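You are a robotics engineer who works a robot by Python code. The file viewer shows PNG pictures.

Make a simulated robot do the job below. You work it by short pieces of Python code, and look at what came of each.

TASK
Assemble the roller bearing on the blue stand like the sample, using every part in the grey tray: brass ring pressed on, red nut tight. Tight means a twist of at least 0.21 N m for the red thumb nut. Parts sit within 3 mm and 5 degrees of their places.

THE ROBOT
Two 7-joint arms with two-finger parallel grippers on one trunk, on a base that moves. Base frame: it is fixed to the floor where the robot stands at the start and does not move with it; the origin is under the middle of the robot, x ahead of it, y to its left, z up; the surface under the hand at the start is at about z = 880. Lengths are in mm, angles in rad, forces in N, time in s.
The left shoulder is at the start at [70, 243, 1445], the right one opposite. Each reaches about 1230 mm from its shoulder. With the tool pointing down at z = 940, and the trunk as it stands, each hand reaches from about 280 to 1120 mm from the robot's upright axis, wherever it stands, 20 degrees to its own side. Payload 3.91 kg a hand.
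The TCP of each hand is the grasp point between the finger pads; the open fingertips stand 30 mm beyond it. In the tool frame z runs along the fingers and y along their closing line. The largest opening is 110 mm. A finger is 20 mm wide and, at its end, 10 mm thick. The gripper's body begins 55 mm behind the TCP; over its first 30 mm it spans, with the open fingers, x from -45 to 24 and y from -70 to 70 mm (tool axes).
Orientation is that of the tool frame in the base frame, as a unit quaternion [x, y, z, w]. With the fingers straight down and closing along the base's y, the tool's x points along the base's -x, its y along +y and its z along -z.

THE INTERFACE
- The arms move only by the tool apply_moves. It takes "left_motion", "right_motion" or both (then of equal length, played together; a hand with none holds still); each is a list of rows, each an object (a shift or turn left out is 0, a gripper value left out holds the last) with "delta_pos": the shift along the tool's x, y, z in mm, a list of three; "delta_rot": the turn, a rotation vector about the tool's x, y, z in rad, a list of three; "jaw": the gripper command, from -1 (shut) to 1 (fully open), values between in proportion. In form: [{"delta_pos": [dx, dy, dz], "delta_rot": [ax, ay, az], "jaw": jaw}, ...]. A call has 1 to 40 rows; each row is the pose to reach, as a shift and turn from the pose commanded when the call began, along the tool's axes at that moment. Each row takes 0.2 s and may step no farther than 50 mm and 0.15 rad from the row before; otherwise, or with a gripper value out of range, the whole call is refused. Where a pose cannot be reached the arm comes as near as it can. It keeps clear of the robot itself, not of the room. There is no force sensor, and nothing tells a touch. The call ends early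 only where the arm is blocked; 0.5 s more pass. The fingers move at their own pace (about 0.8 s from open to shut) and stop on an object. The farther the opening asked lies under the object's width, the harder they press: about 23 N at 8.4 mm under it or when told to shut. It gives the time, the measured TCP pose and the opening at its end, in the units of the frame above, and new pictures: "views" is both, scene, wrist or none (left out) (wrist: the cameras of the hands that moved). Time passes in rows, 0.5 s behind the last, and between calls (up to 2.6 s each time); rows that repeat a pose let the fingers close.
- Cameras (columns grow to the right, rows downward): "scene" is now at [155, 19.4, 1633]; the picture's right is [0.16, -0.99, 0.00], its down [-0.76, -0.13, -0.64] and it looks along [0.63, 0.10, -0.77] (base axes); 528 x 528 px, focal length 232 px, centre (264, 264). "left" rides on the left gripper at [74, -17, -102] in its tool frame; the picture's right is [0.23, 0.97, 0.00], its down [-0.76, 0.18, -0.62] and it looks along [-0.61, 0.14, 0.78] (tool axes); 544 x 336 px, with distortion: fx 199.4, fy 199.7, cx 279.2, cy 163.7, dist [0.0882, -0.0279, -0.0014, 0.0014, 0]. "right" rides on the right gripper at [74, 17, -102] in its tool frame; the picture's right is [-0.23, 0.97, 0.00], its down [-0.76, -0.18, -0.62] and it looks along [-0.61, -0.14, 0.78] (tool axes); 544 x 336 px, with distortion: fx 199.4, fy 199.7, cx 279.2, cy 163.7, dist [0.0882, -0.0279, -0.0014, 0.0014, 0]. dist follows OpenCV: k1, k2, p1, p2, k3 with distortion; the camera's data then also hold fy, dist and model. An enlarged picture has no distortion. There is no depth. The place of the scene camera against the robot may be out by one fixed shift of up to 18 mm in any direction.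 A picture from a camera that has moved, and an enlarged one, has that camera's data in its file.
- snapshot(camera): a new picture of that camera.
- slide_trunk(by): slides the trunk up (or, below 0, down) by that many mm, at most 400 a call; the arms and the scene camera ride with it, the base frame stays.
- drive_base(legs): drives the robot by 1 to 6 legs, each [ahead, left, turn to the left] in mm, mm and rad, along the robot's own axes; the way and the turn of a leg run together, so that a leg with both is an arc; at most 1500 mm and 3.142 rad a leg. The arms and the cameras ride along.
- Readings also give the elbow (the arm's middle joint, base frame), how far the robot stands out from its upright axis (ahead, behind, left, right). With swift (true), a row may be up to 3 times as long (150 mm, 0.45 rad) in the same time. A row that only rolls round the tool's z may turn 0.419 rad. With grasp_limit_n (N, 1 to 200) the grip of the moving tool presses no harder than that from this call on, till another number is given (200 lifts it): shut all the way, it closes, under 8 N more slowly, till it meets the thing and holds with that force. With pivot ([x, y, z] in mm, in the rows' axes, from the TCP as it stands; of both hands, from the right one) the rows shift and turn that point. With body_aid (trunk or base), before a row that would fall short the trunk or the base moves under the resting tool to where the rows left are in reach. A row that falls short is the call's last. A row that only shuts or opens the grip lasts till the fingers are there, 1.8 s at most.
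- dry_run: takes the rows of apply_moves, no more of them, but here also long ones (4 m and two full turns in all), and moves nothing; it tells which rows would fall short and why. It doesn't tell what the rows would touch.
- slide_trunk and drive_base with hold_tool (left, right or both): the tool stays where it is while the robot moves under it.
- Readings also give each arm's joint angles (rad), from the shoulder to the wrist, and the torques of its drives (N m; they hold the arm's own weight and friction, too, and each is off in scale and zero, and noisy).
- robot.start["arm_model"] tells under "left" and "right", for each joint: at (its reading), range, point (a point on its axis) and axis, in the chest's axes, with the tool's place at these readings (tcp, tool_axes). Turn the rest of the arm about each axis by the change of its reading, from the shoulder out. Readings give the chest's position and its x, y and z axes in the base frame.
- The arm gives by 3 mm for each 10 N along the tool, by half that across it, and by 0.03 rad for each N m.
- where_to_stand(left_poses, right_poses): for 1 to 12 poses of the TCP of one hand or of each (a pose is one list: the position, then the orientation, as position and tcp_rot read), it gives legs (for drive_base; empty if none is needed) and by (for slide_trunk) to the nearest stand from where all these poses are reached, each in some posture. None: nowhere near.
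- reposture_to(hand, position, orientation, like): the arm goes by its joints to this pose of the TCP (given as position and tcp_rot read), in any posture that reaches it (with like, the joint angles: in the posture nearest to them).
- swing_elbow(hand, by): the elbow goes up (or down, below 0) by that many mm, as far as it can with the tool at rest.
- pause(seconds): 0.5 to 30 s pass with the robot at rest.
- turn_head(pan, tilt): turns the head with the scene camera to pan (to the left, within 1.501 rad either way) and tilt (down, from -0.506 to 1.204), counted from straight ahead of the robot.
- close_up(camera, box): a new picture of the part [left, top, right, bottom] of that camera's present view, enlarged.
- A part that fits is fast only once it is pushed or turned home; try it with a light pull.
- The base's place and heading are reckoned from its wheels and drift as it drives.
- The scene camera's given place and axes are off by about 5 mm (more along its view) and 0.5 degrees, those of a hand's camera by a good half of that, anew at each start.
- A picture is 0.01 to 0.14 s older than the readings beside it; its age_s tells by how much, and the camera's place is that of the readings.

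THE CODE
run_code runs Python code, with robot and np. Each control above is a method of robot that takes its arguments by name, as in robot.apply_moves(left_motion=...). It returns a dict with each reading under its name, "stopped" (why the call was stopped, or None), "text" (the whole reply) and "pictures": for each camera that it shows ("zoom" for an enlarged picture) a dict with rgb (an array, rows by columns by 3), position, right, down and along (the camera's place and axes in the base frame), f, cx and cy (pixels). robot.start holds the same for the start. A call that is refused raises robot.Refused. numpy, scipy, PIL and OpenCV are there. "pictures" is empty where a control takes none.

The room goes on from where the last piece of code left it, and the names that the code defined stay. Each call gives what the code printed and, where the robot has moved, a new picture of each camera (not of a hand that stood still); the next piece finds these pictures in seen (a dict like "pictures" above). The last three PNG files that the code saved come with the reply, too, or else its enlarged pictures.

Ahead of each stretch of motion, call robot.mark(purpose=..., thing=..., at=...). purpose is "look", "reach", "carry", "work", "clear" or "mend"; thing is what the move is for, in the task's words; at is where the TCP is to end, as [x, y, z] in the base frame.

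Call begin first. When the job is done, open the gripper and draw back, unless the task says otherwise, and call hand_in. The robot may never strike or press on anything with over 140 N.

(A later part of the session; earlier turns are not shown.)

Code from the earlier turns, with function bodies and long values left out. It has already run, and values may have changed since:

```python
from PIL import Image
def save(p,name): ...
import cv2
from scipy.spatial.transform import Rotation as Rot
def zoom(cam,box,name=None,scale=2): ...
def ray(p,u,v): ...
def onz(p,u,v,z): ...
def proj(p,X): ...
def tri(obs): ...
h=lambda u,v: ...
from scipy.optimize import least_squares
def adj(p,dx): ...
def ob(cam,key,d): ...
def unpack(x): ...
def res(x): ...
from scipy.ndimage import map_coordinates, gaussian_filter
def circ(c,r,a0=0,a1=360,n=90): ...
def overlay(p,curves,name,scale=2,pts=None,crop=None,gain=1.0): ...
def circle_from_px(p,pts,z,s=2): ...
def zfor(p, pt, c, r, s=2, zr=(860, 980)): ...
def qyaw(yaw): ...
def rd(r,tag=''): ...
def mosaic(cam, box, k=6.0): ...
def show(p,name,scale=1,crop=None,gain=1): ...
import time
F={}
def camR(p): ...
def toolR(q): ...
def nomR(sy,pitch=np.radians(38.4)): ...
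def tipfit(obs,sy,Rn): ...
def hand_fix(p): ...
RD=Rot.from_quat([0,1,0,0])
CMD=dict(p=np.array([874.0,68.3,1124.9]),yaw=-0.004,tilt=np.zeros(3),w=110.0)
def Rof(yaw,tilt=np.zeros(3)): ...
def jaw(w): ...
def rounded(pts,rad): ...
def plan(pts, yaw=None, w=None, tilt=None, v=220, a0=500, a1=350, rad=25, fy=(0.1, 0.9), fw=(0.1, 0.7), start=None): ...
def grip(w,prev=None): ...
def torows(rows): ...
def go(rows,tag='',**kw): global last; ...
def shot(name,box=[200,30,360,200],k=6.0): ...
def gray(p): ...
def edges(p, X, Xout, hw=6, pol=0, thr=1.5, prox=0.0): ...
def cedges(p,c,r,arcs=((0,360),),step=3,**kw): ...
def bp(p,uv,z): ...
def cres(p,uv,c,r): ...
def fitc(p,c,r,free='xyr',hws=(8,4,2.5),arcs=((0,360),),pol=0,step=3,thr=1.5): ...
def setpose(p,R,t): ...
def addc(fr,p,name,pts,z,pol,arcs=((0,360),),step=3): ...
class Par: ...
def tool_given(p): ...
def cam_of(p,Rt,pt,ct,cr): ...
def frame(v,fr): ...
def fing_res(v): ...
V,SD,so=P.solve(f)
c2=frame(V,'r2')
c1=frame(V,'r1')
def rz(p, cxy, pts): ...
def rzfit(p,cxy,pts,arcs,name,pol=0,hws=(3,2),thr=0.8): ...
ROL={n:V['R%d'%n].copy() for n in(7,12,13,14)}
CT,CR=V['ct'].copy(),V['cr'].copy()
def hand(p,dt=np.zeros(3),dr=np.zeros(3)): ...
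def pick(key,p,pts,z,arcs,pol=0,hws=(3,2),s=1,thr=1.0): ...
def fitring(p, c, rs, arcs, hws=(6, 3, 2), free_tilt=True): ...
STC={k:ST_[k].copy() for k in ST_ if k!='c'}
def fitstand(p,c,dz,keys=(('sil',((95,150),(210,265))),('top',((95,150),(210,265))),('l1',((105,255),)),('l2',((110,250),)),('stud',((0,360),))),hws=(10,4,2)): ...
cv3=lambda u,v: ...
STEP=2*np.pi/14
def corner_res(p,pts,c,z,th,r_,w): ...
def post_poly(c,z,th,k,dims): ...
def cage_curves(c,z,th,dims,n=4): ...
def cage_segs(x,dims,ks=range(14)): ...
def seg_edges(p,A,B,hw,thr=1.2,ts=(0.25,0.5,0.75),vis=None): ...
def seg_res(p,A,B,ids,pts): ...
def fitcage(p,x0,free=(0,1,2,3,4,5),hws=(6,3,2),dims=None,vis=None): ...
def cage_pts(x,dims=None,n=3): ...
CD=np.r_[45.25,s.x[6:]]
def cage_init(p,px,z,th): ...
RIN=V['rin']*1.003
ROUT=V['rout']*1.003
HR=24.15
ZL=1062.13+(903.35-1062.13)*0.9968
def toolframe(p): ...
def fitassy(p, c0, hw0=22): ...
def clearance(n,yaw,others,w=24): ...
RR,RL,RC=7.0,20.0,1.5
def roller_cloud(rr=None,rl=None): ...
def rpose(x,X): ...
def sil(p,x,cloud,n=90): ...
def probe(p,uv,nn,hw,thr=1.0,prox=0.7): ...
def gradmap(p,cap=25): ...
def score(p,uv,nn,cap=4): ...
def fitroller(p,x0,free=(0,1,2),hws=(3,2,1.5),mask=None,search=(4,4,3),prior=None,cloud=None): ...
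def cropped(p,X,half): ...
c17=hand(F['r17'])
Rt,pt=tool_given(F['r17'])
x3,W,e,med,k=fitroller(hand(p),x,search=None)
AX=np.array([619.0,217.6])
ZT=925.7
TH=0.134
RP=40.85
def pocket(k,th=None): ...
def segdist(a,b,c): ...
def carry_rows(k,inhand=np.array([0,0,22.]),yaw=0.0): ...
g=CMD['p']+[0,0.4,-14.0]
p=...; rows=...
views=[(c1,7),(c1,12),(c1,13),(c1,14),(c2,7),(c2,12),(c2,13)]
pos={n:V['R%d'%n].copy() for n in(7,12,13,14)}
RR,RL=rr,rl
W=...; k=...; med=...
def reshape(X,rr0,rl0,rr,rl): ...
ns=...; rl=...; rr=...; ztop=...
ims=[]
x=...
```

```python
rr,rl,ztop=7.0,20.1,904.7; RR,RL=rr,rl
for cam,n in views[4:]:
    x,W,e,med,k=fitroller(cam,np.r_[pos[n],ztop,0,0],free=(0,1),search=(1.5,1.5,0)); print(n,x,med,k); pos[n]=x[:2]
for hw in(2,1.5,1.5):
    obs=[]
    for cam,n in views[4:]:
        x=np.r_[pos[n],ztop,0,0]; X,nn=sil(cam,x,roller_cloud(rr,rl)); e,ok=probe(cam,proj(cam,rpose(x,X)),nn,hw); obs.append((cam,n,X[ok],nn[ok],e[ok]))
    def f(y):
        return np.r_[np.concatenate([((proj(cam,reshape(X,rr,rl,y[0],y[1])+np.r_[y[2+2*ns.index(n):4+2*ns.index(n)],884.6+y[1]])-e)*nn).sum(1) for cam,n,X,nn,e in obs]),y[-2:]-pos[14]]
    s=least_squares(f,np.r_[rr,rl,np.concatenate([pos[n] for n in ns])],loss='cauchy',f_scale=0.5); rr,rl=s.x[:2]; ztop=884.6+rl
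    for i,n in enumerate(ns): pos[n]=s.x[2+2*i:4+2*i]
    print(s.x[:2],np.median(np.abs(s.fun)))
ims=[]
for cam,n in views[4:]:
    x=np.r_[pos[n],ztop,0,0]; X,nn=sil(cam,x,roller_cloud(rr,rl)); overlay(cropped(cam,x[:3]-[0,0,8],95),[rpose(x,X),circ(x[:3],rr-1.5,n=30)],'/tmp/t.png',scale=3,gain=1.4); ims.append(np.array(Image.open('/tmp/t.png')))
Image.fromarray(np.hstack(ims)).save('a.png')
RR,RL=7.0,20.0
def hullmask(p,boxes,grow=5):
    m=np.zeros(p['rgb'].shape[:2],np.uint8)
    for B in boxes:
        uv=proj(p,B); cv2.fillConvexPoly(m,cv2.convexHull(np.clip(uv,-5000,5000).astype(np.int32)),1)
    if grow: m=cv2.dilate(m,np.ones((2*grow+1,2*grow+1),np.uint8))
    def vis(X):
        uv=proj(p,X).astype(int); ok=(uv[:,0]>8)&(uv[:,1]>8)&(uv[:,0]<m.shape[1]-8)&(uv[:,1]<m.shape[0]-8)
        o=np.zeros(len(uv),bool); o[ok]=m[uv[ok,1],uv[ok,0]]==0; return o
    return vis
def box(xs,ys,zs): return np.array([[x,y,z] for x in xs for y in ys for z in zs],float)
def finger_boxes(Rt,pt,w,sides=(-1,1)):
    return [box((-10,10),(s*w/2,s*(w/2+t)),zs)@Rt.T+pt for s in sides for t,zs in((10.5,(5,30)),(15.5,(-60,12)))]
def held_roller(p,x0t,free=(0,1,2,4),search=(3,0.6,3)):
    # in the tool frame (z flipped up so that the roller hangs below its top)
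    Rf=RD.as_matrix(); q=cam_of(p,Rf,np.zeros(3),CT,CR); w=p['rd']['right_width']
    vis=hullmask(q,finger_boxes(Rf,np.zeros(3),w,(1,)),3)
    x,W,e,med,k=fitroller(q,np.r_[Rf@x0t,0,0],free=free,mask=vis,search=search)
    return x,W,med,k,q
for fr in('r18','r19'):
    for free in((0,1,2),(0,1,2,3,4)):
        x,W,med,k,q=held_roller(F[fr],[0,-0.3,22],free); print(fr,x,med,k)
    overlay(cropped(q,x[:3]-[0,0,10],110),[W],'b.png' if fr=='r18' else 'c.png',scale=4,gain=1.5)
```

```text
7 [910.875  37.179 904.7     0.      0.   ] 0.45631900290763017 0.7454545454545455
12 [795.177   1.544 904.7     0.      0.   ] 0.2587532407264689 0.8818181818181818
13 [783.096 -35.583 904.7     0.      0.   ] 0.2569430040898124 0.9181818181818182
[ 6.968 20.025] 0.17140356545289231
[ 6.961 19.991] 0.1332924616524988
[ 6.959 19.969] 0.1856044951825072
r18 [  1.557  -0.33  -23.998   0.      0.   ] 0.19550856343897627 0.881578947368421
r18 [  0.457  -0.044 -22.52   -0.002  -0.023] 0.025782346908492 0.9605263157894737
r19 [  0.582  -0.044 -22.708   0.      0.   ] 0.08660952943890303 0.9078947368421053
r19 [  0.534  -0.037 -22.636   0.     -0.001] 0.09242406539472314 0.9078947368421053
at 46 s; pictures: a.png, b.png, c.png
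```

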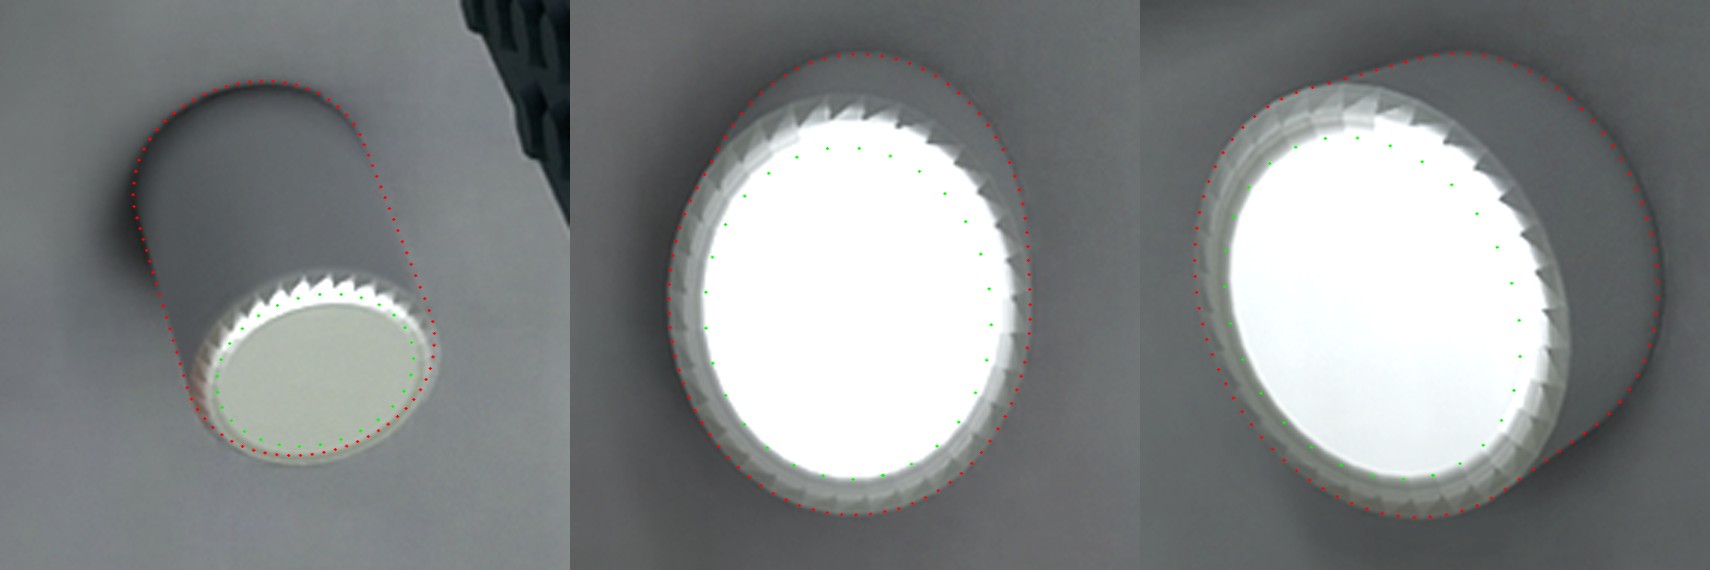

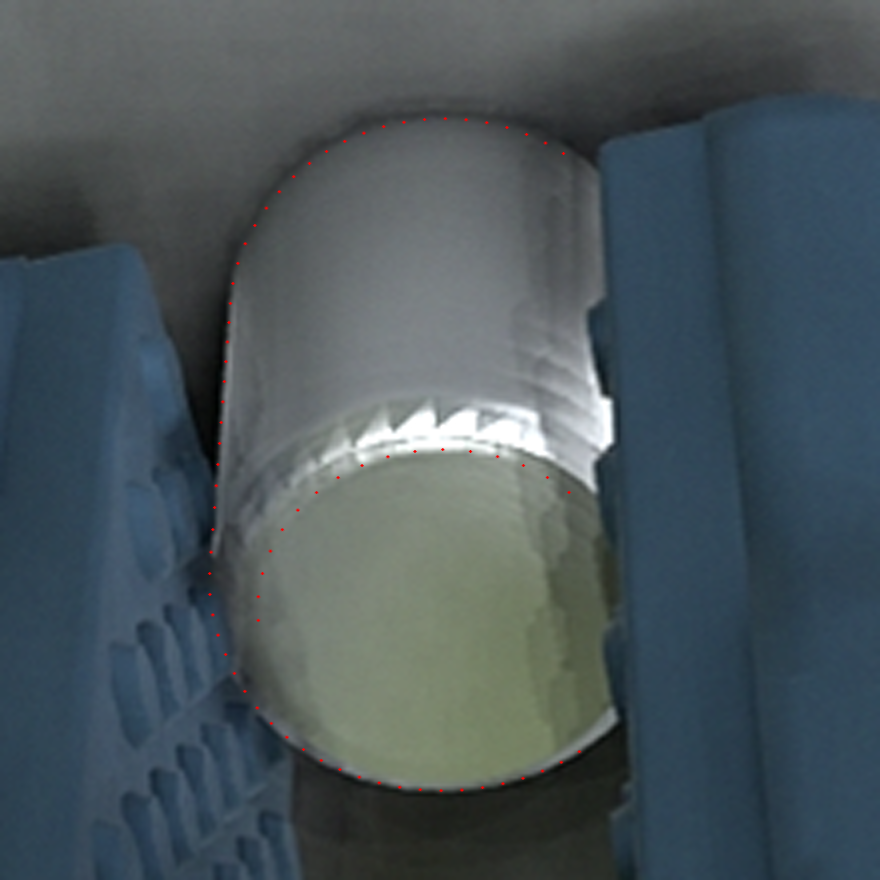

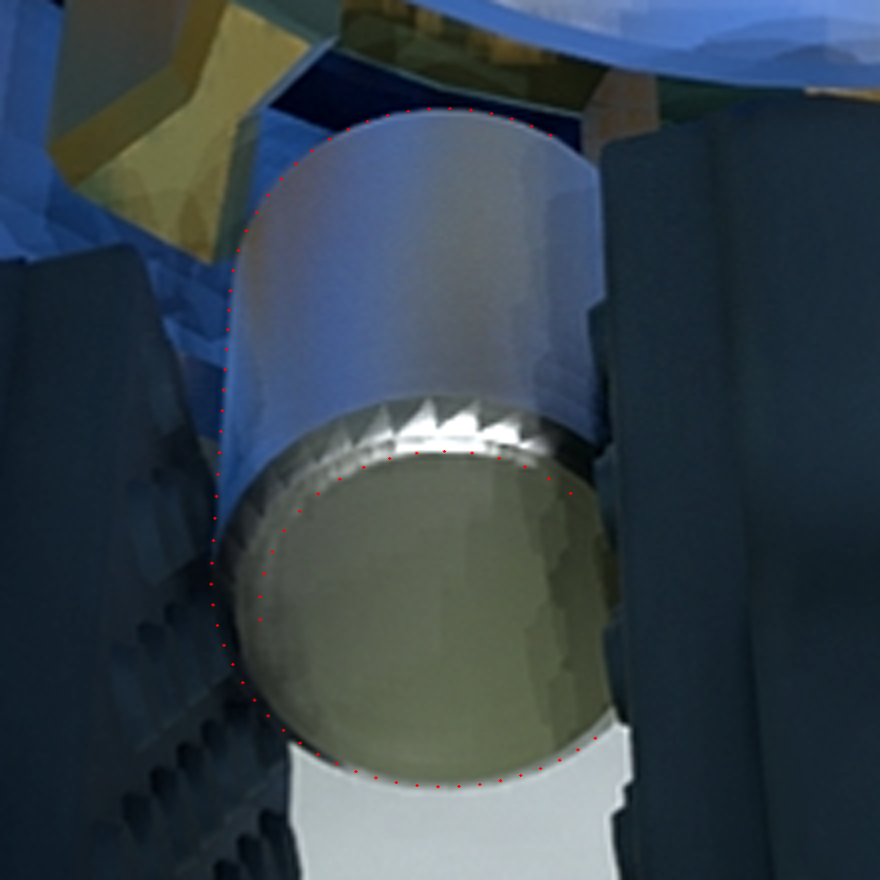

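```python
RR=6.98
def circ_model(p,c,r_,a0=0,a1=360,n=120):
    X=circ(c,r_,a0,a1,n); t=np.gradient(proj(p,X),axis=0); nn=np.stack([t[:,1],-t[:,0]],1); return X,nn/np.linalg.norm(nn,axis=1)[:,None]
def cage_model(p,x,ts=(0.25,0.5,0.75)):
    A,B=cage_segs(x,CD); t=proj(p,B)-proj(p,A); nn=np.stack([t[:,1],-t[:,0]],1); nn/=np.linalg.norm(nn,axis=1)[:,None]
    return np.concatenate([A+(B-A)*u for u in ts]),np.concatenate([nn]*len(ts))
HS=STC['stud'][0]-ZL-HR
def fitasm(p,c0,th0,vis,rng=4,dzs=3):
    c0=np.array(c0,float)
    ms=[circ_model(p,c0,r_) for r_ in list(RIN)]+[circ_model(p,c0-[0,0,1],27.39)]
    X=np.concatenate([m[0] for m in ms]); nn=np.concatenate([m[1] for m in ms]); k=vis(X); X,nn=X[k],nn[k]
    Xc,nc=cage_model(p,np.r_[c0-[0,0,1.9],th0,0,0],(0.5,)); k=vis(Xc); X=np.r_[X,Xc[k]]; nn=np.r_[nn,nc[k]]
    view=(c0-p['position'])/abs(c0[2]-p['position'][2])
    D=np.array([[dx,dy,0]-view*dz for dx in np.arange(-rng,rng+.01,.2) for dy in np.arange(-rng,rng+.01,.2) for dz in np.arange(-dzs,dzs+.01,0.75)])
    sc_=np.concatenate([score(p,proj(p,(X[None]+Dk[:,None]).reshape(-1,3)).reshape(len(Dk),-1,2),nn[None],cap=8) for Dk in np.array_split(D,12)]); c=c0+D[np.argmax(sc_)]
    def refine(model,x,free,hws):
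        x=np.array(x,float)
        for hw in hws:
            X,nn=model(x); k=vis(X); e,ok=probe(p,proj(p,X),nn,hw,thr=1.2); ok&=k
            def f(y): z=x.copy(); z[free]=y; return ((proj(p,model(z)[0])-e)*nn).sum(1)[ok]
            s=least_squares(f,x[free],loss='cauchy',f_scale=0.5,diff_step=1e-6); x[free]=s.x
        return x,model(x)[0][k],round(float((np.abs(s.fun)<0.7).sum()/k.sum()),2)
    def rings(rs):
        def m(x):
            q=[circ_model(p,x,r_) for r_ in rs]; return np.concatenate([a[0] for a in q]),np.concatenate([a[1] for a in q])
        return m
    ci,Wi,qi=refine(rings(RIN),c,[0,1,2],(3,2,1.5))
    X,nn=rings(ROUT)(ci); k=vis(X); D=np.array([[dx,dy,0] for dx in np.arange(-2,2.01,.1) for dy in np.arange(-2,2.01,.1)])
    sc_=score(p,proj(p,(X[k][None]+D[:,None]).reshape(-1,3)).reshape(len(D),-1,2),nn[k][None],cap=8)
    co,Wo,qo=refine(rings(ROUT),ci+D[np.argmax(sc_)],[0,1],(2.5,1.5))
    best=(-1,None)
    for th in th0+np.arange(-0.07,0.071,0.004):
        X,nn=cage_model(p,np.r_[ci-[0,0,1.9],th,0,0]); k=vis(X); D=np.array([[dx,dy,0] for dx in np.arange(-1.2,1.21,.2) for dy in np.arange(-1.2,1.21,.2)])
        sc_=score(p,proj(p,(X[k][None]+D[:,None]).reshape(-1,3)).reshape(len(D),-1,2),nn[k][None],cap=8); j=np.argmax(sc_)
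        if sc_[j]>best[0]: best=(sc_[j],np.r_[ci-[0,0,1.9]+D[j],th,0,0])
    cg,Wc,qc=refine(lambda x:cage_model(p,x),best[1],[0,1,2,3],(2.5,1.5))
    return dict(ci=ci,co=co,cg=cg,q=(qi,qo,qc),W=[Wi,Wo,Wc])
def measure(name,k,inh,box_=None,tag='a.png'):
    # the held roller against pocket k, from one picture
    global TH
    p=F[name]; c=hand(p); Rt,pt=tool_given(p); w=p['rd']['right_width']
    x,W,med,good,q=held_roller(p,inh,free=(0,1,2,4),search=(3,0.6,1.5))
    M=Rt@RD.as_matrix().T; top=pt+M@x[:3]; bot=pt+M@rpose(x,np.array([[0,0,-RL]]))[0]; Ww=W@M.T+pt
    c0=np.r_[AX,ZT]-p['cmd']['p']+pt
    vis=hullmask(c,finger_boxes(Rt,pt,w)+[rpose(x,roller_cloud())@M.T+pt,np.r_[circ(c0+[0,0,HS],7.5,n=12),circ(c0,7.5,n=12)]])
    A=fitasm(c,c0,TH,vis); TH=A['cg'][3]
    a=TH+(k+.5)*STEP; e=np.array([np.cos(a),np.sin(a)]); t=np.array([-e[1],e[0]])
    rad=((A['ci'][:2]+A['co'][:2])/2@e+40.89+A['cg'][:2]@e+40.7)/2
    tg=rad*e+(A['cg'][:2]@t)*t; err=np.r_[bot[:2]-tg,bot[2]-A['ci'][2]]
    print(name,'roller in tool',RD.inv().apply(x[:3]).round(2),'lean',x[4].round(3),'fit',round(good,2),A['q'],'| outer',(A['co']-A['ci'])[:2].round(2),'cage',(A['cg'][:3]-A['ci']).round(2),'th %.3f'%TH,'gap %.2f'%(14.79+(A['co']-A['ci'])[:2]@e))
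    print('   roller bottom - pocket',err.round(2),'| axis in cmd',(A['ci']-pt+p['cmd']['p']).round(2))
    overlay(c,A['W']+[Ww,circ(np.r_[tg,A['ci'][2]],7,n=24)],tag,scale=1,gain=1.25)
    return dict(A=A,err=err,inh=RD.inv().apply(x[:3]),lean=x[4],good=good,ax=A['ci']-pt+p['cmd']['p'])
t0=time.time(); m=measure('r19',12,[-0.5,-0.1,22.6]); print(time.time()-t0)
```

```text
r19 roller in tool [-0.35  0.   22.35] lean -0.003 fit 0.89 (1.0, 1.0, 1.0) | outer [-0.26 -0.75] cage [ 0.05  0.35 -1.95] th 0.133 gap 14.95
   roller bottom - pocket [ 0.01 -0.45  1.63] | axis in cmd [619.2  217.77 927.72]
3.892730951309204
at 46 s; pictures: a.png
```

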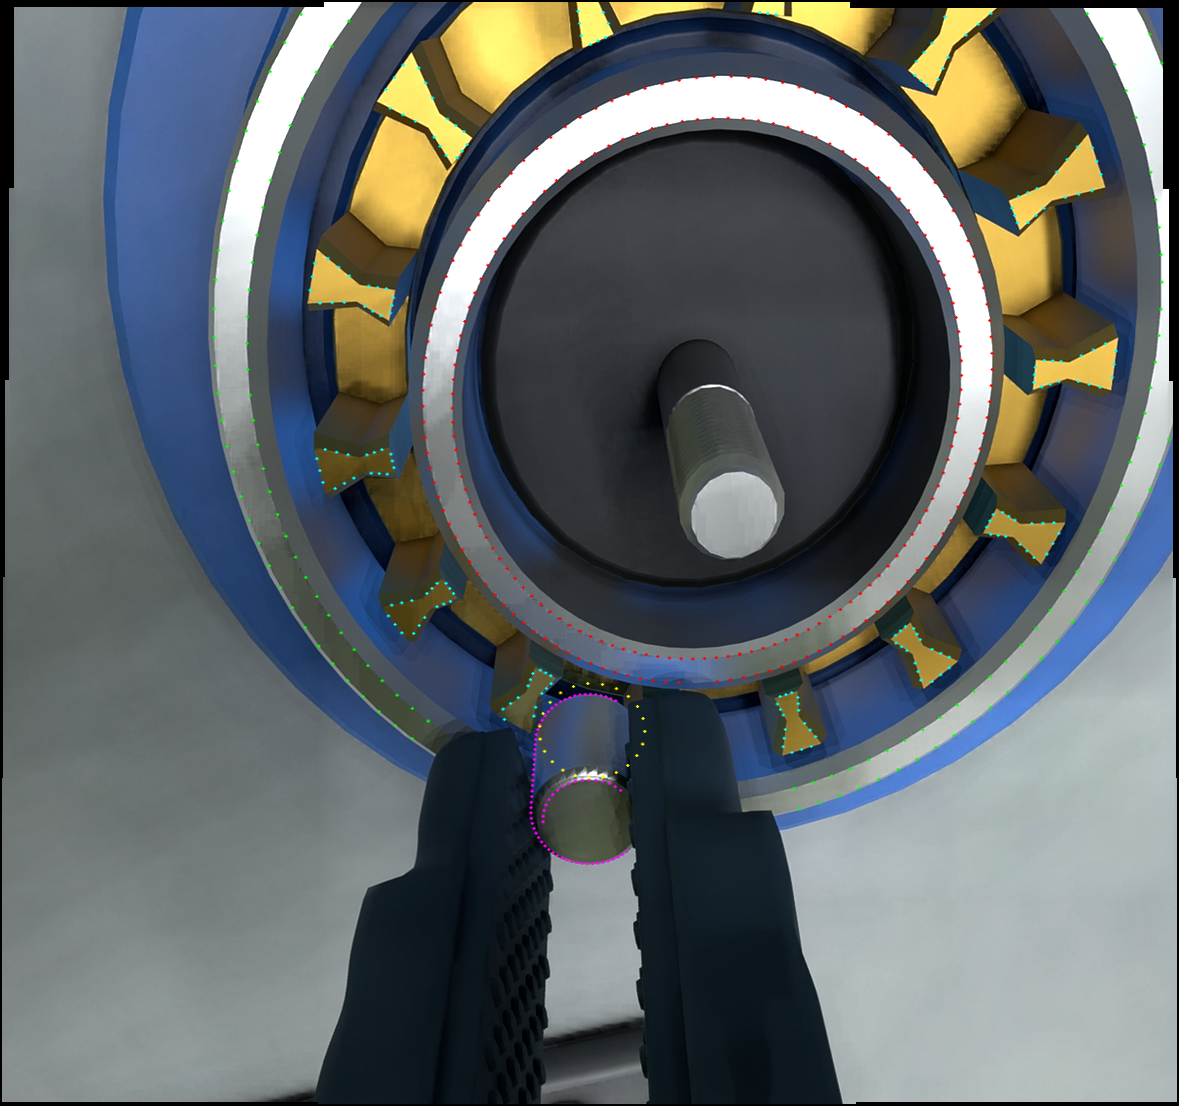

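```python
def insert(m,gain=0.7,clear=1.6,bias=np.zeros(2)):
    b=CMD['p'].copy(); d=-m['err'][:2]*gain+bias; h=m['err'][2]; dz=-(h+m['inh'][2]+RL-30-clear)
    zs=[-max(h-1.0,0.5),-(h+2.5),(-(h+2.5)+dz)/2-0.5,dz]
    return [dict(CMD,p=b+np.r_[d,z]) for z in zs]
go(insert(m),'insert R7')
shot('r20',[180,0,390,190]); m2=measure('r20',12,m['inh'])
```

```text
insert R7 t 47.0 p [653.0, 194.5, 959.7] q [-0.003, 1.0, 0.0, -0.003] w 12.7 stop None
   J [1.674, 0.433, -2.105, 2.224, 1.332, -1.122, 1.812] T [37.03, 2.36, 24.29, -4.22, -0.82, -0.82, 0.38] el [718.2, -250.9, 1377.5] ch [157.7, 194.5, 1343.9]
   cmd [654.047 196.94  959.322] 0.0 read-cmd [-1.047 -2.44   0.378]
r20 cam-tcp - cmd [-0.581 -2.496  3.032] rot [0.001 0.011 0.006]
r20 roller in tool [-1.46 -0.34 24.25] lean 0.001 fit 0.65 (0.98, 0.99, 1.0) | outer [ 0.14 -0.98] cage [ 0.44  0.01 -1.9 ] th 0.128 gap 15.42
   roller bottom - pocket [  0.87  -0.53 -11.34] | axis in cmd [619.02 218.31 926.4 ]
at 47 s; pictures: scene, right, a.png
```

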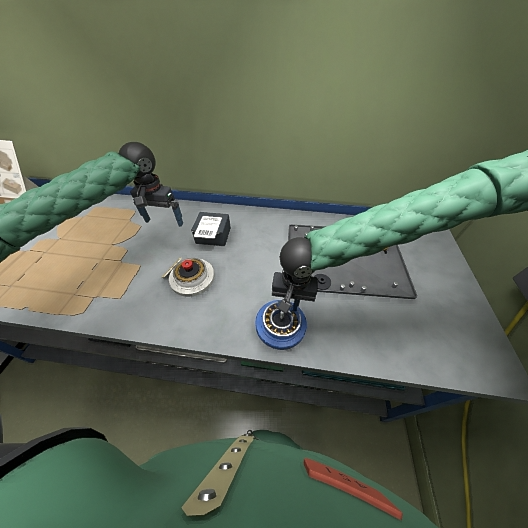

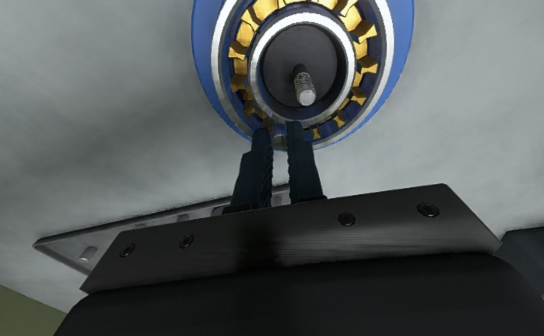

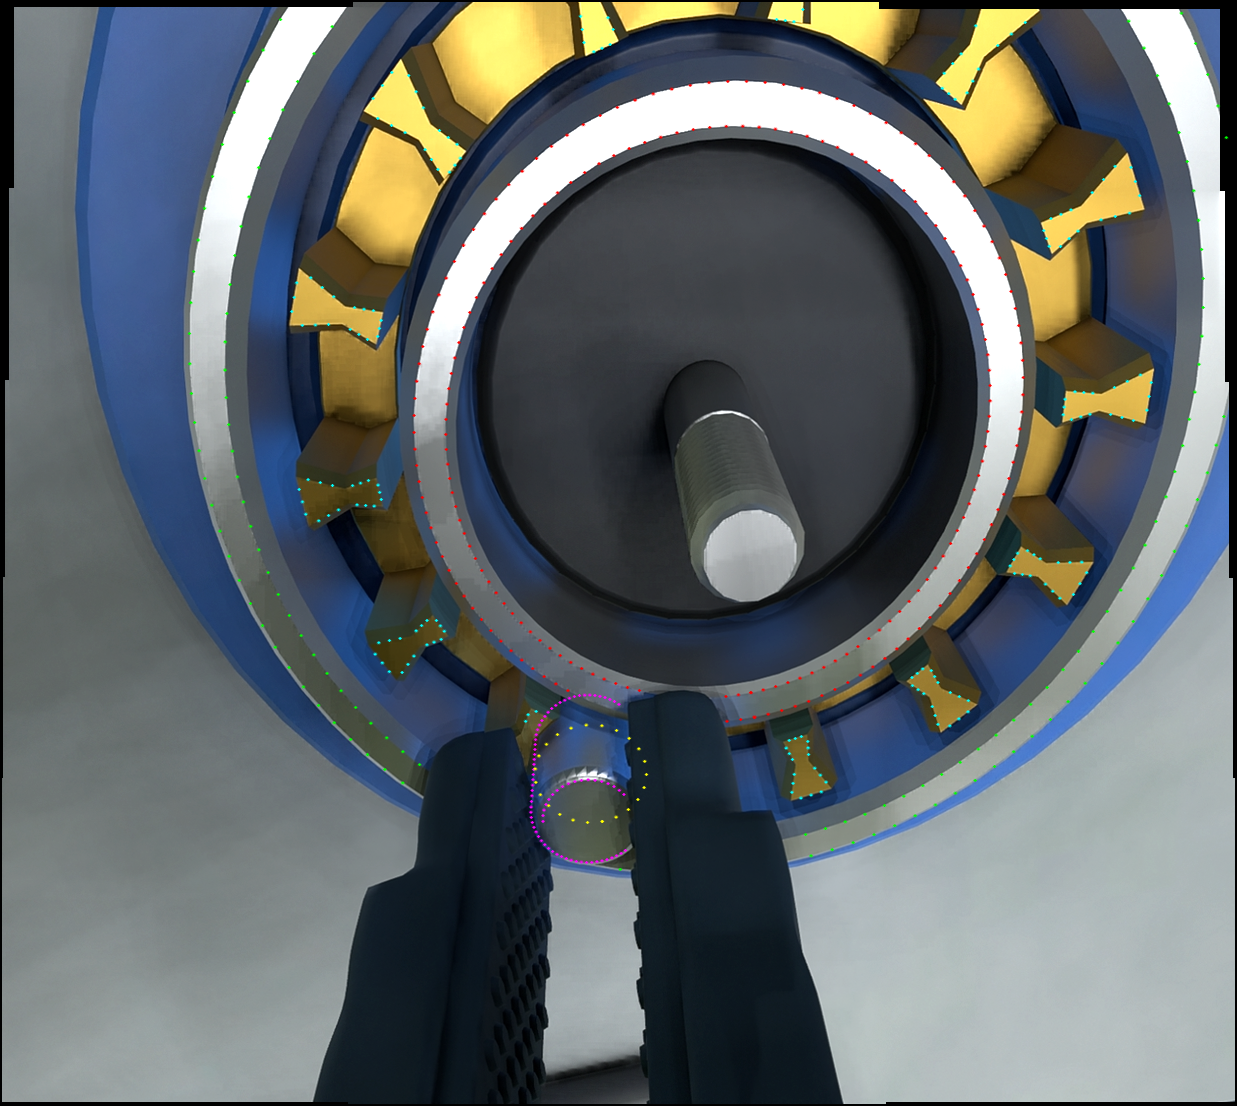

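```python
RR,RL=7.1,20.3
for fr in('r17',):
    Rt,pt=tool_given(F[fr]); x,W,e,med,k=fitroller(c17,np.r_[pt+Rt@[0,0,38],0,0]); print(fr,Rt.T@(x[:3]-pt),med,k)
for fr in('r18','r19','r20'):
    for free in((0,2),(0,2,4),(0,1,2)):
        x,W,med,k,q=held_roller(F[fr],[-1.4,-0.31,24],free,search=(1.5,0,1.5) if 0 else None); print(fr,free,x,round(med,2),round(k,2))
robot.mark(purpose='clear',thing='roller',at=[654,197,1000])
go(grip(22),'release R7')
p=shot('r21',[235,95,325,165]); show(p,'a.png',scale=2,gain=1.5)
```

```text
r17 [-1.083 -0.116 37.76 ] 0.24118059788354096 0.9818181818181818
r18 (0, 2) [  1.66   -0.31  -24.342   0.      0.   ] 0.31 0.91
r18 (0, 2, 4) [  1.584  -0.31  -24.326   0.     -0.022] 0.13 0.96
r18 (0, 1, 2) [  0.901  -0.07  -23.158   0.      0.   ] 0.23 0.95
r19 (0, 2) [  1.723  -0.31  -24.537   0.      0.   ] 0.05 0.92
r19 (0, 2, 4) [  1.714  -0.31  -24.524   0.     -0.   ] 0.05 0.92
r19 (0, 1, 2) [  1.685  -0.295 -24.469   0.      0.   ] 0.05 0.91
r20 (0, 2) [  1.625  -0.31  -24.176   0.      0.   ] 0.25 0.71
r20 (0, 2, 4) [  1.554  -0.31  -24.105   0.     -0.009] 0.22 0.74
r20 (0, 1, 2) [  1.3    -0.206 -23.657   0.      0.   ] 0.26 0.72
release R7 t 47.5 p [654.0, 193.5, 959.5] q [0.001, 1.0, -0.002, 0.0] w 21.7 stop None
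   J [1.672, 0.429, -2.105, 2.222, 1.325, -1.131, 1.826] T [34.98, 0.93, 24.2, -1.14, -0.23, 0.01, 0.54] el [721.6, -250.8, 1378.3] ch [158.1, 193.6, 1343.1]
   cmd [654.047 196.94  959.322] 0.0 read-cmd [-0.047 -3.44   0.178]
r21 cam-tcp - cmd [ 0.549 -1.996  0.894] rot [-0.007  0.005 -0.004]
at 48 s; pictures: scene, right, a.png
```

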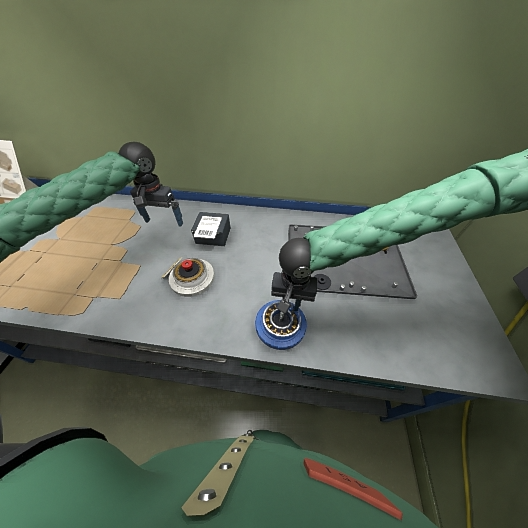

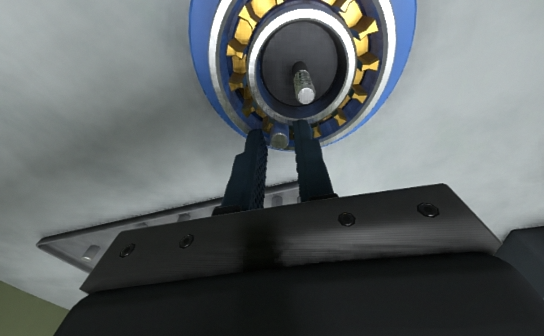

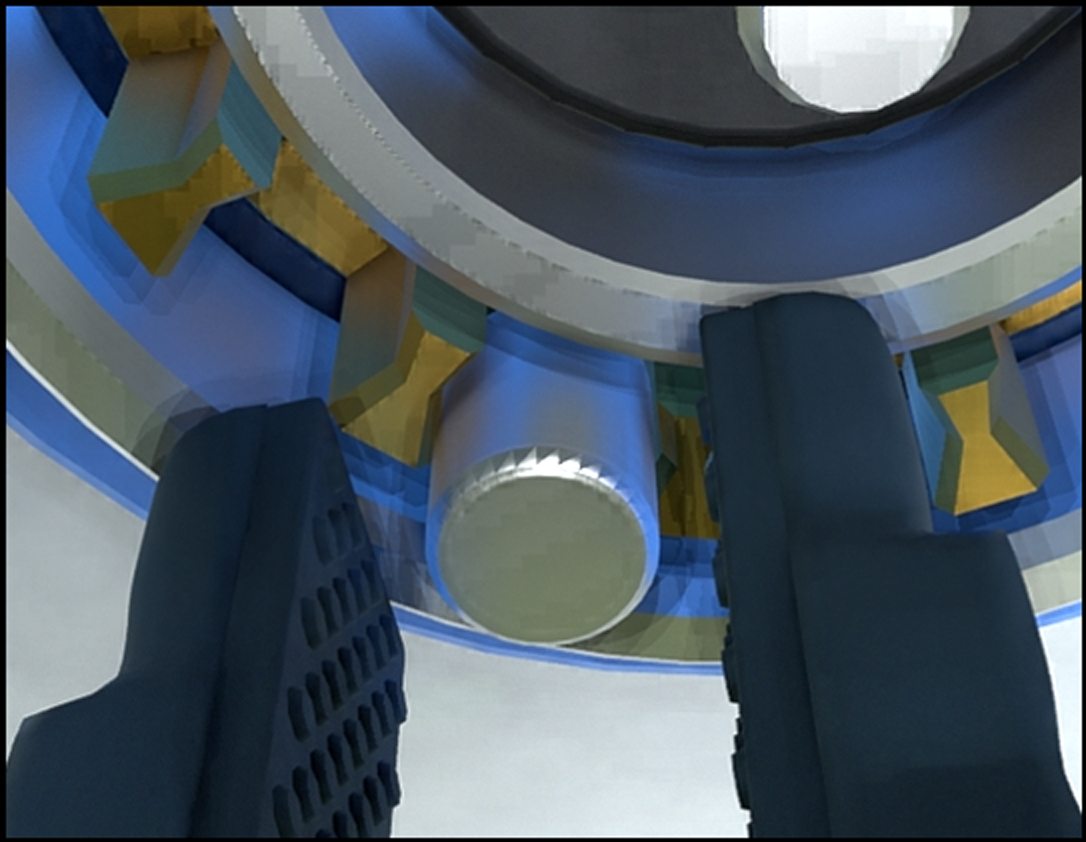

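```python
p=shot('r22',[180,0,390,190]); c=hand(p); Rt,pt=tool_given(p)
c0=np.r_[AX,926.5]-CMD['p']+pt
x,W,e,med,k=fitroller(c,np.r_[pt+Rt@[-1,-0.3,24.5],0,0],free=(0,1,2),search=(2,2,1.5),mask=lambda X:X[:,2]>c0[2]+3); print('roller',x,med,k,Rt.T@(x[:3]-pt))
vis=hullmask(c,finger_boxes(Rt,pt,21.7)+[rpose(x,roller_cloud()),np.r_[circ(c0+[0,0,HS],7.5,n=12),circ(c0,7.5,n=12)]])
A=fitasm(c,c0,TH,vis); print(A['q'],'outer',A['co']-A['ci'],'cage',A['cg'][:3]-A['ci'],A['cg'][3],'axis cmd',A['ci']-pt+CMD['p'])
xc,ids,pts,fr=fitcage(c,A['cg'],hws=(2,1.5),vis=lambda X:vis(X[None])[0]); print('cage with lean',xc[:3]-A['ci'],xc[3:].round(4))
a=A['cg'][3]+12.5*STEP; e=np.array([np.cos(a),np.sin(a)]); t=np.array([-e[1],e[0]])
print('roller top rel cage: radial',(x[:2]-A['cg'][:2])@e,'tang',(x[:2]-A['cg'][:2])@t,'rel inner',(x[:2]-A['ci'][:2])@e,'rel outer',(x[:2]-A['co'][:2])@e,'height',x[2]-A['ci'][2])
overlay(c,A['W']+[W],'a.png',scale=1,gain=1.25)
zoom('scene',[270,290,314,334],'b.png')
```

```text
r22 cam-tcp - cmd [ 0.549 -1.996  0.894] rot [-0.007  0.005 -0.004]
roller [655.645 194.418 935.379   0.      0.   ] 0.36496654855869937 0.7627118644067796 [-1.085 -0.351 24.838]
(0.97, 0.94, 0.99) outer [ 0.111 -0.96   0.   ] cage [ 0.432  0.057 -1.803] 0.12758118664195672 axis cmd [617.678 218.159 927.509]
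cage with lean [ 0.435  0.06  -1.786] [0.127 0.    0.001]
roller top rel cage: radial 42.92975400362537 tang 0.5583710797754502 rel inner 43.2692020409394 rel outer 42.67615015099191 height 6.976623986645791
at 48 s; pictures: a.png, b.png
```

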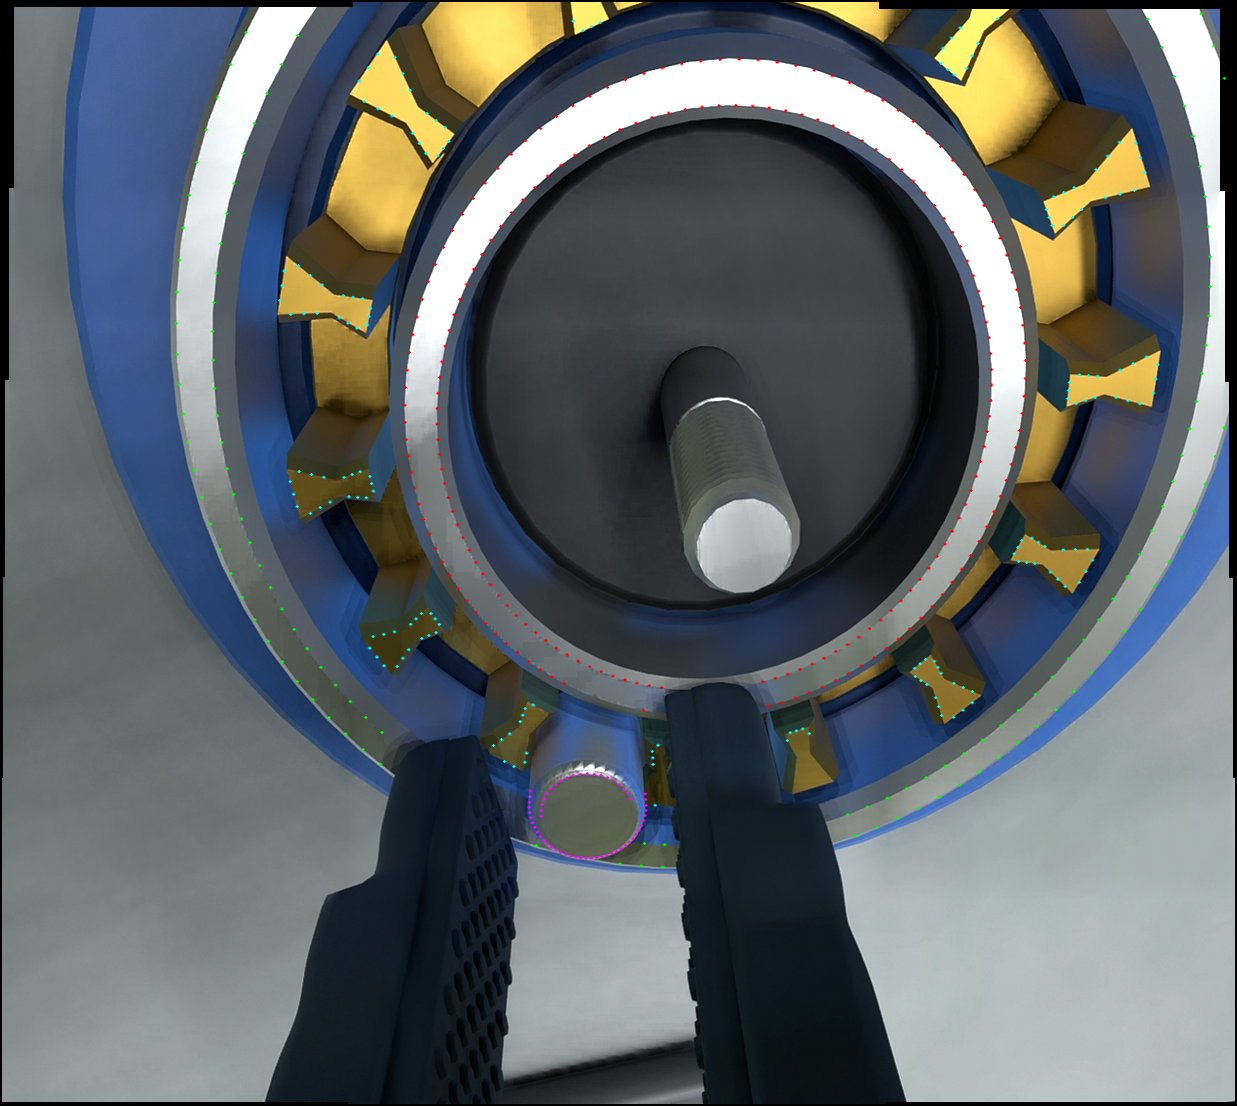

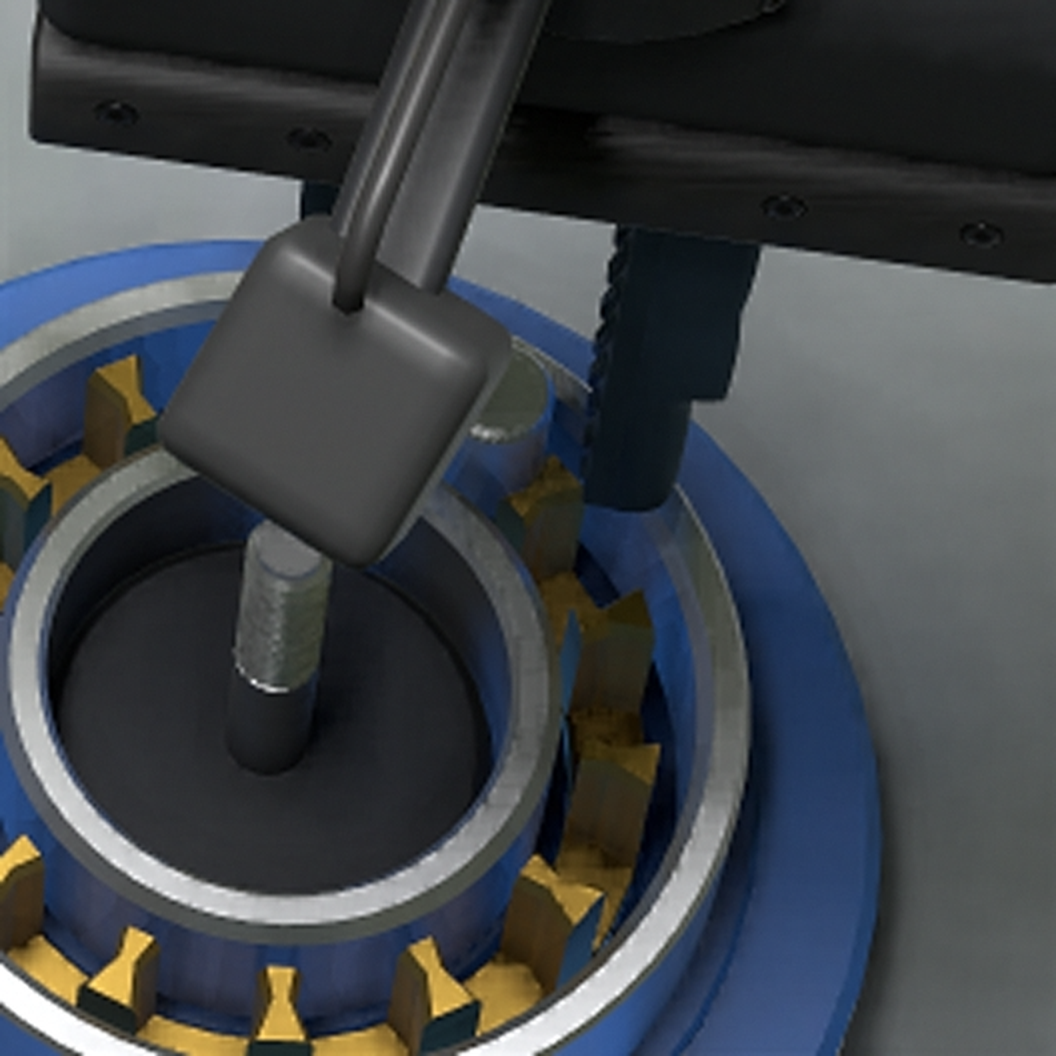

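```python
robot.mark(purpose='work',thing='roller',at=[654,196,958])
b=CMD['p'].copy()
rows=[dict(CMD,p=b+[0,0,6]),dict(CMD,p=b+[-0.3,0,11]),dict(CMD,p=b+[-0.6,0,11.5],w=2),dict(CMD,p=b+[-0.6,0,11.5],w=2),dict(CMD,p=b+[-0.6,0,8],w=2),dict(CMD,p=b+[-0.6,0,4],w=2),dict(CMD,p=b+[-0.6,0,1],w=2),dict(CMD,p=b+[-0.6,0,-1],w=2)]
go(rows,'press R7')
p=shot('r23',[235,85,325,160]); show(p,'a.png',scale=2,gain=1.6)
```

```text
press R7 t 50.2 p [652.7, 196.2, 959.2] q [0.001, 1.0, 0.003, 0.0] w 0.2 stop None
   J [1.665, 0.435, -2.1, 2.224, 1.319, -1.129, 1.824] T [34.28, 1.96, 21.86, -3.79, -0.42, 0.35, 0.24] el [717.5, -252.0, 1375.0] ch [157.0, 194.5, 1343.5]
   cmd [653.447 196.94  958.322] 0.0 read-cmd [-0.747 -0.74   0.878]
r23 cam-tcp - cmd [-0.598 -0.522  0.965] rot [ 0.001  0.005 -0.002]
at 50 s; pictures: scene, right, a.png
```

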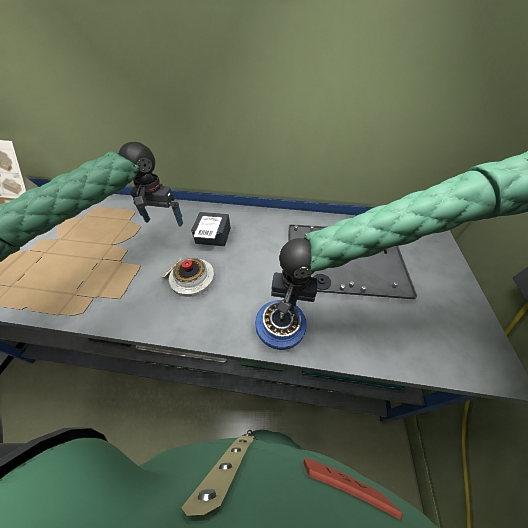

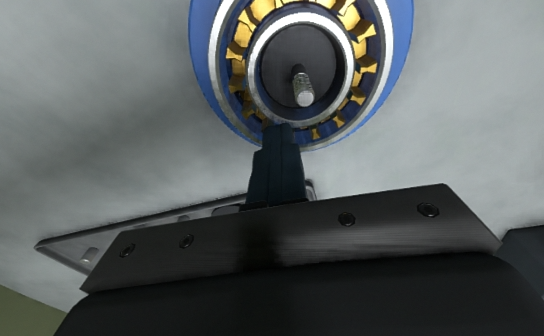

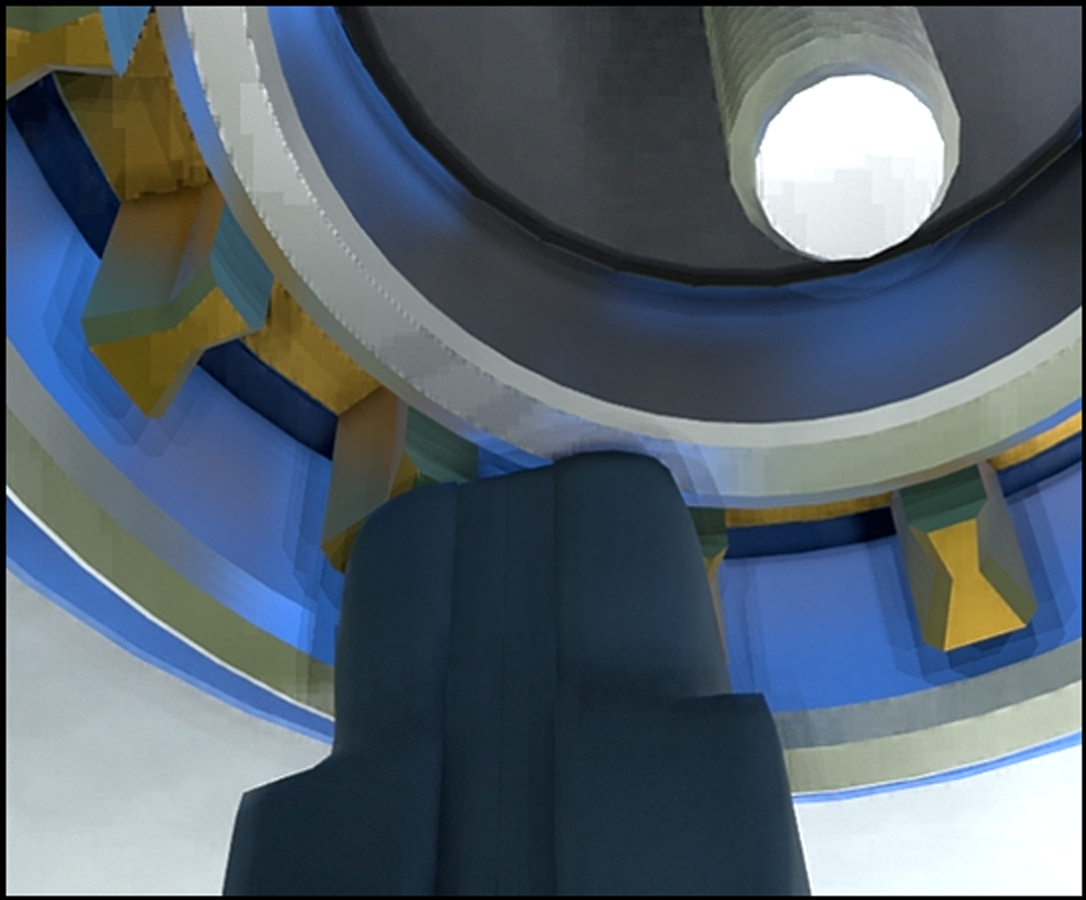

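```python
ZT=927.3; AX=np.array([618.6,218.0]); ZROL=902.3; POFF=np.array([1.0,0.5])
def leave_rows(n,yaw=0.0,w=26,first=None):
    s0=first or CMD; p0=s0['p'].copy(); hv=np.r_[ROL[n]+POFF,ZROL+38]
    zc=1000 if segdist(p0[:2],hv[:2],AX)<40 else 985
    u=hv[:2]-p0[:2]; u/=np.linalg.norm(u)
    return plan([np.r_[p0[:2],zc],np.r_[hv[:2],975],hv],rad=[20,28],w=w,fw=(0.25,1),a0=400,a1=250,yaw=yaw,fy=(0.2,0.8),start=s0)
def see_roller(name,tag='b.png'):
    p=shot(name,[235,95,325,151]); c=hand(p); Rt,pt=tool_given(p)
    x,W,e,med,k=fitroller(c,np.r_[pt+Rt@[0,0,38],0,0],search=(3.5,3.5,3),mask=hullmask(c,finger_boxes(Rt,pt,p['rd']['right_width']),3)); it=Rt.T@(x[:3]-pt)
    print('   roller in tool',it.round(2),'fit',round(med,2),round(k,2),'| its top in cmd',(x[:3]-pt+CMD['p']).round(1))
    overlay(c,[W],tag,scale=1.5,gain=1.3); return x[:3]-pt,k
def scene_asm(name,tag='c.png'):
    F[name]=mosaic('scene',[258,297,302,341]); p=F[name]; q=zoom('scene',[259,297,303,341],tag); return p
robot.mark(purpose='reach',thing='roller',at=list(np.r_[ROL[13],925]))
rows=leave_rows(13); print(len(rows)); go(rows,'hover R13')
d,k=see_roller('r24'); scene_asm('s5');
```

```text
11
hover R13 t 52.9 p [782.6, -34.9, 941.9] q [0.002, 1.0, 0.0, -0.001] w 26.0 stop None
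   J [1.696, 0.855, -2.159, 2.07, 1.391, -1.096, 1.234] T [34.17, 0.3, 26.28, -2.0, -0.27, 0.27, 0.42] el [588.9, -440.0, 1369.8] ch [158.2, 191.7, 1341.9]
   cmd [784.039 -34.721 940.3  ] 0.0 read-cmd [-1.439 -0.179  1.6  ]
r24 cam-tcp - cmd [0.398 0.419 3.243] rot [ 0.001  0.006 -0.004]
   roller in tool [ 0.46 -1.11 40.84] fit 0.23 0.99 | its top in cmd [783.5 -35.8 899.5]
at 53 s; pictures: scene, right, b.png, c.png
```

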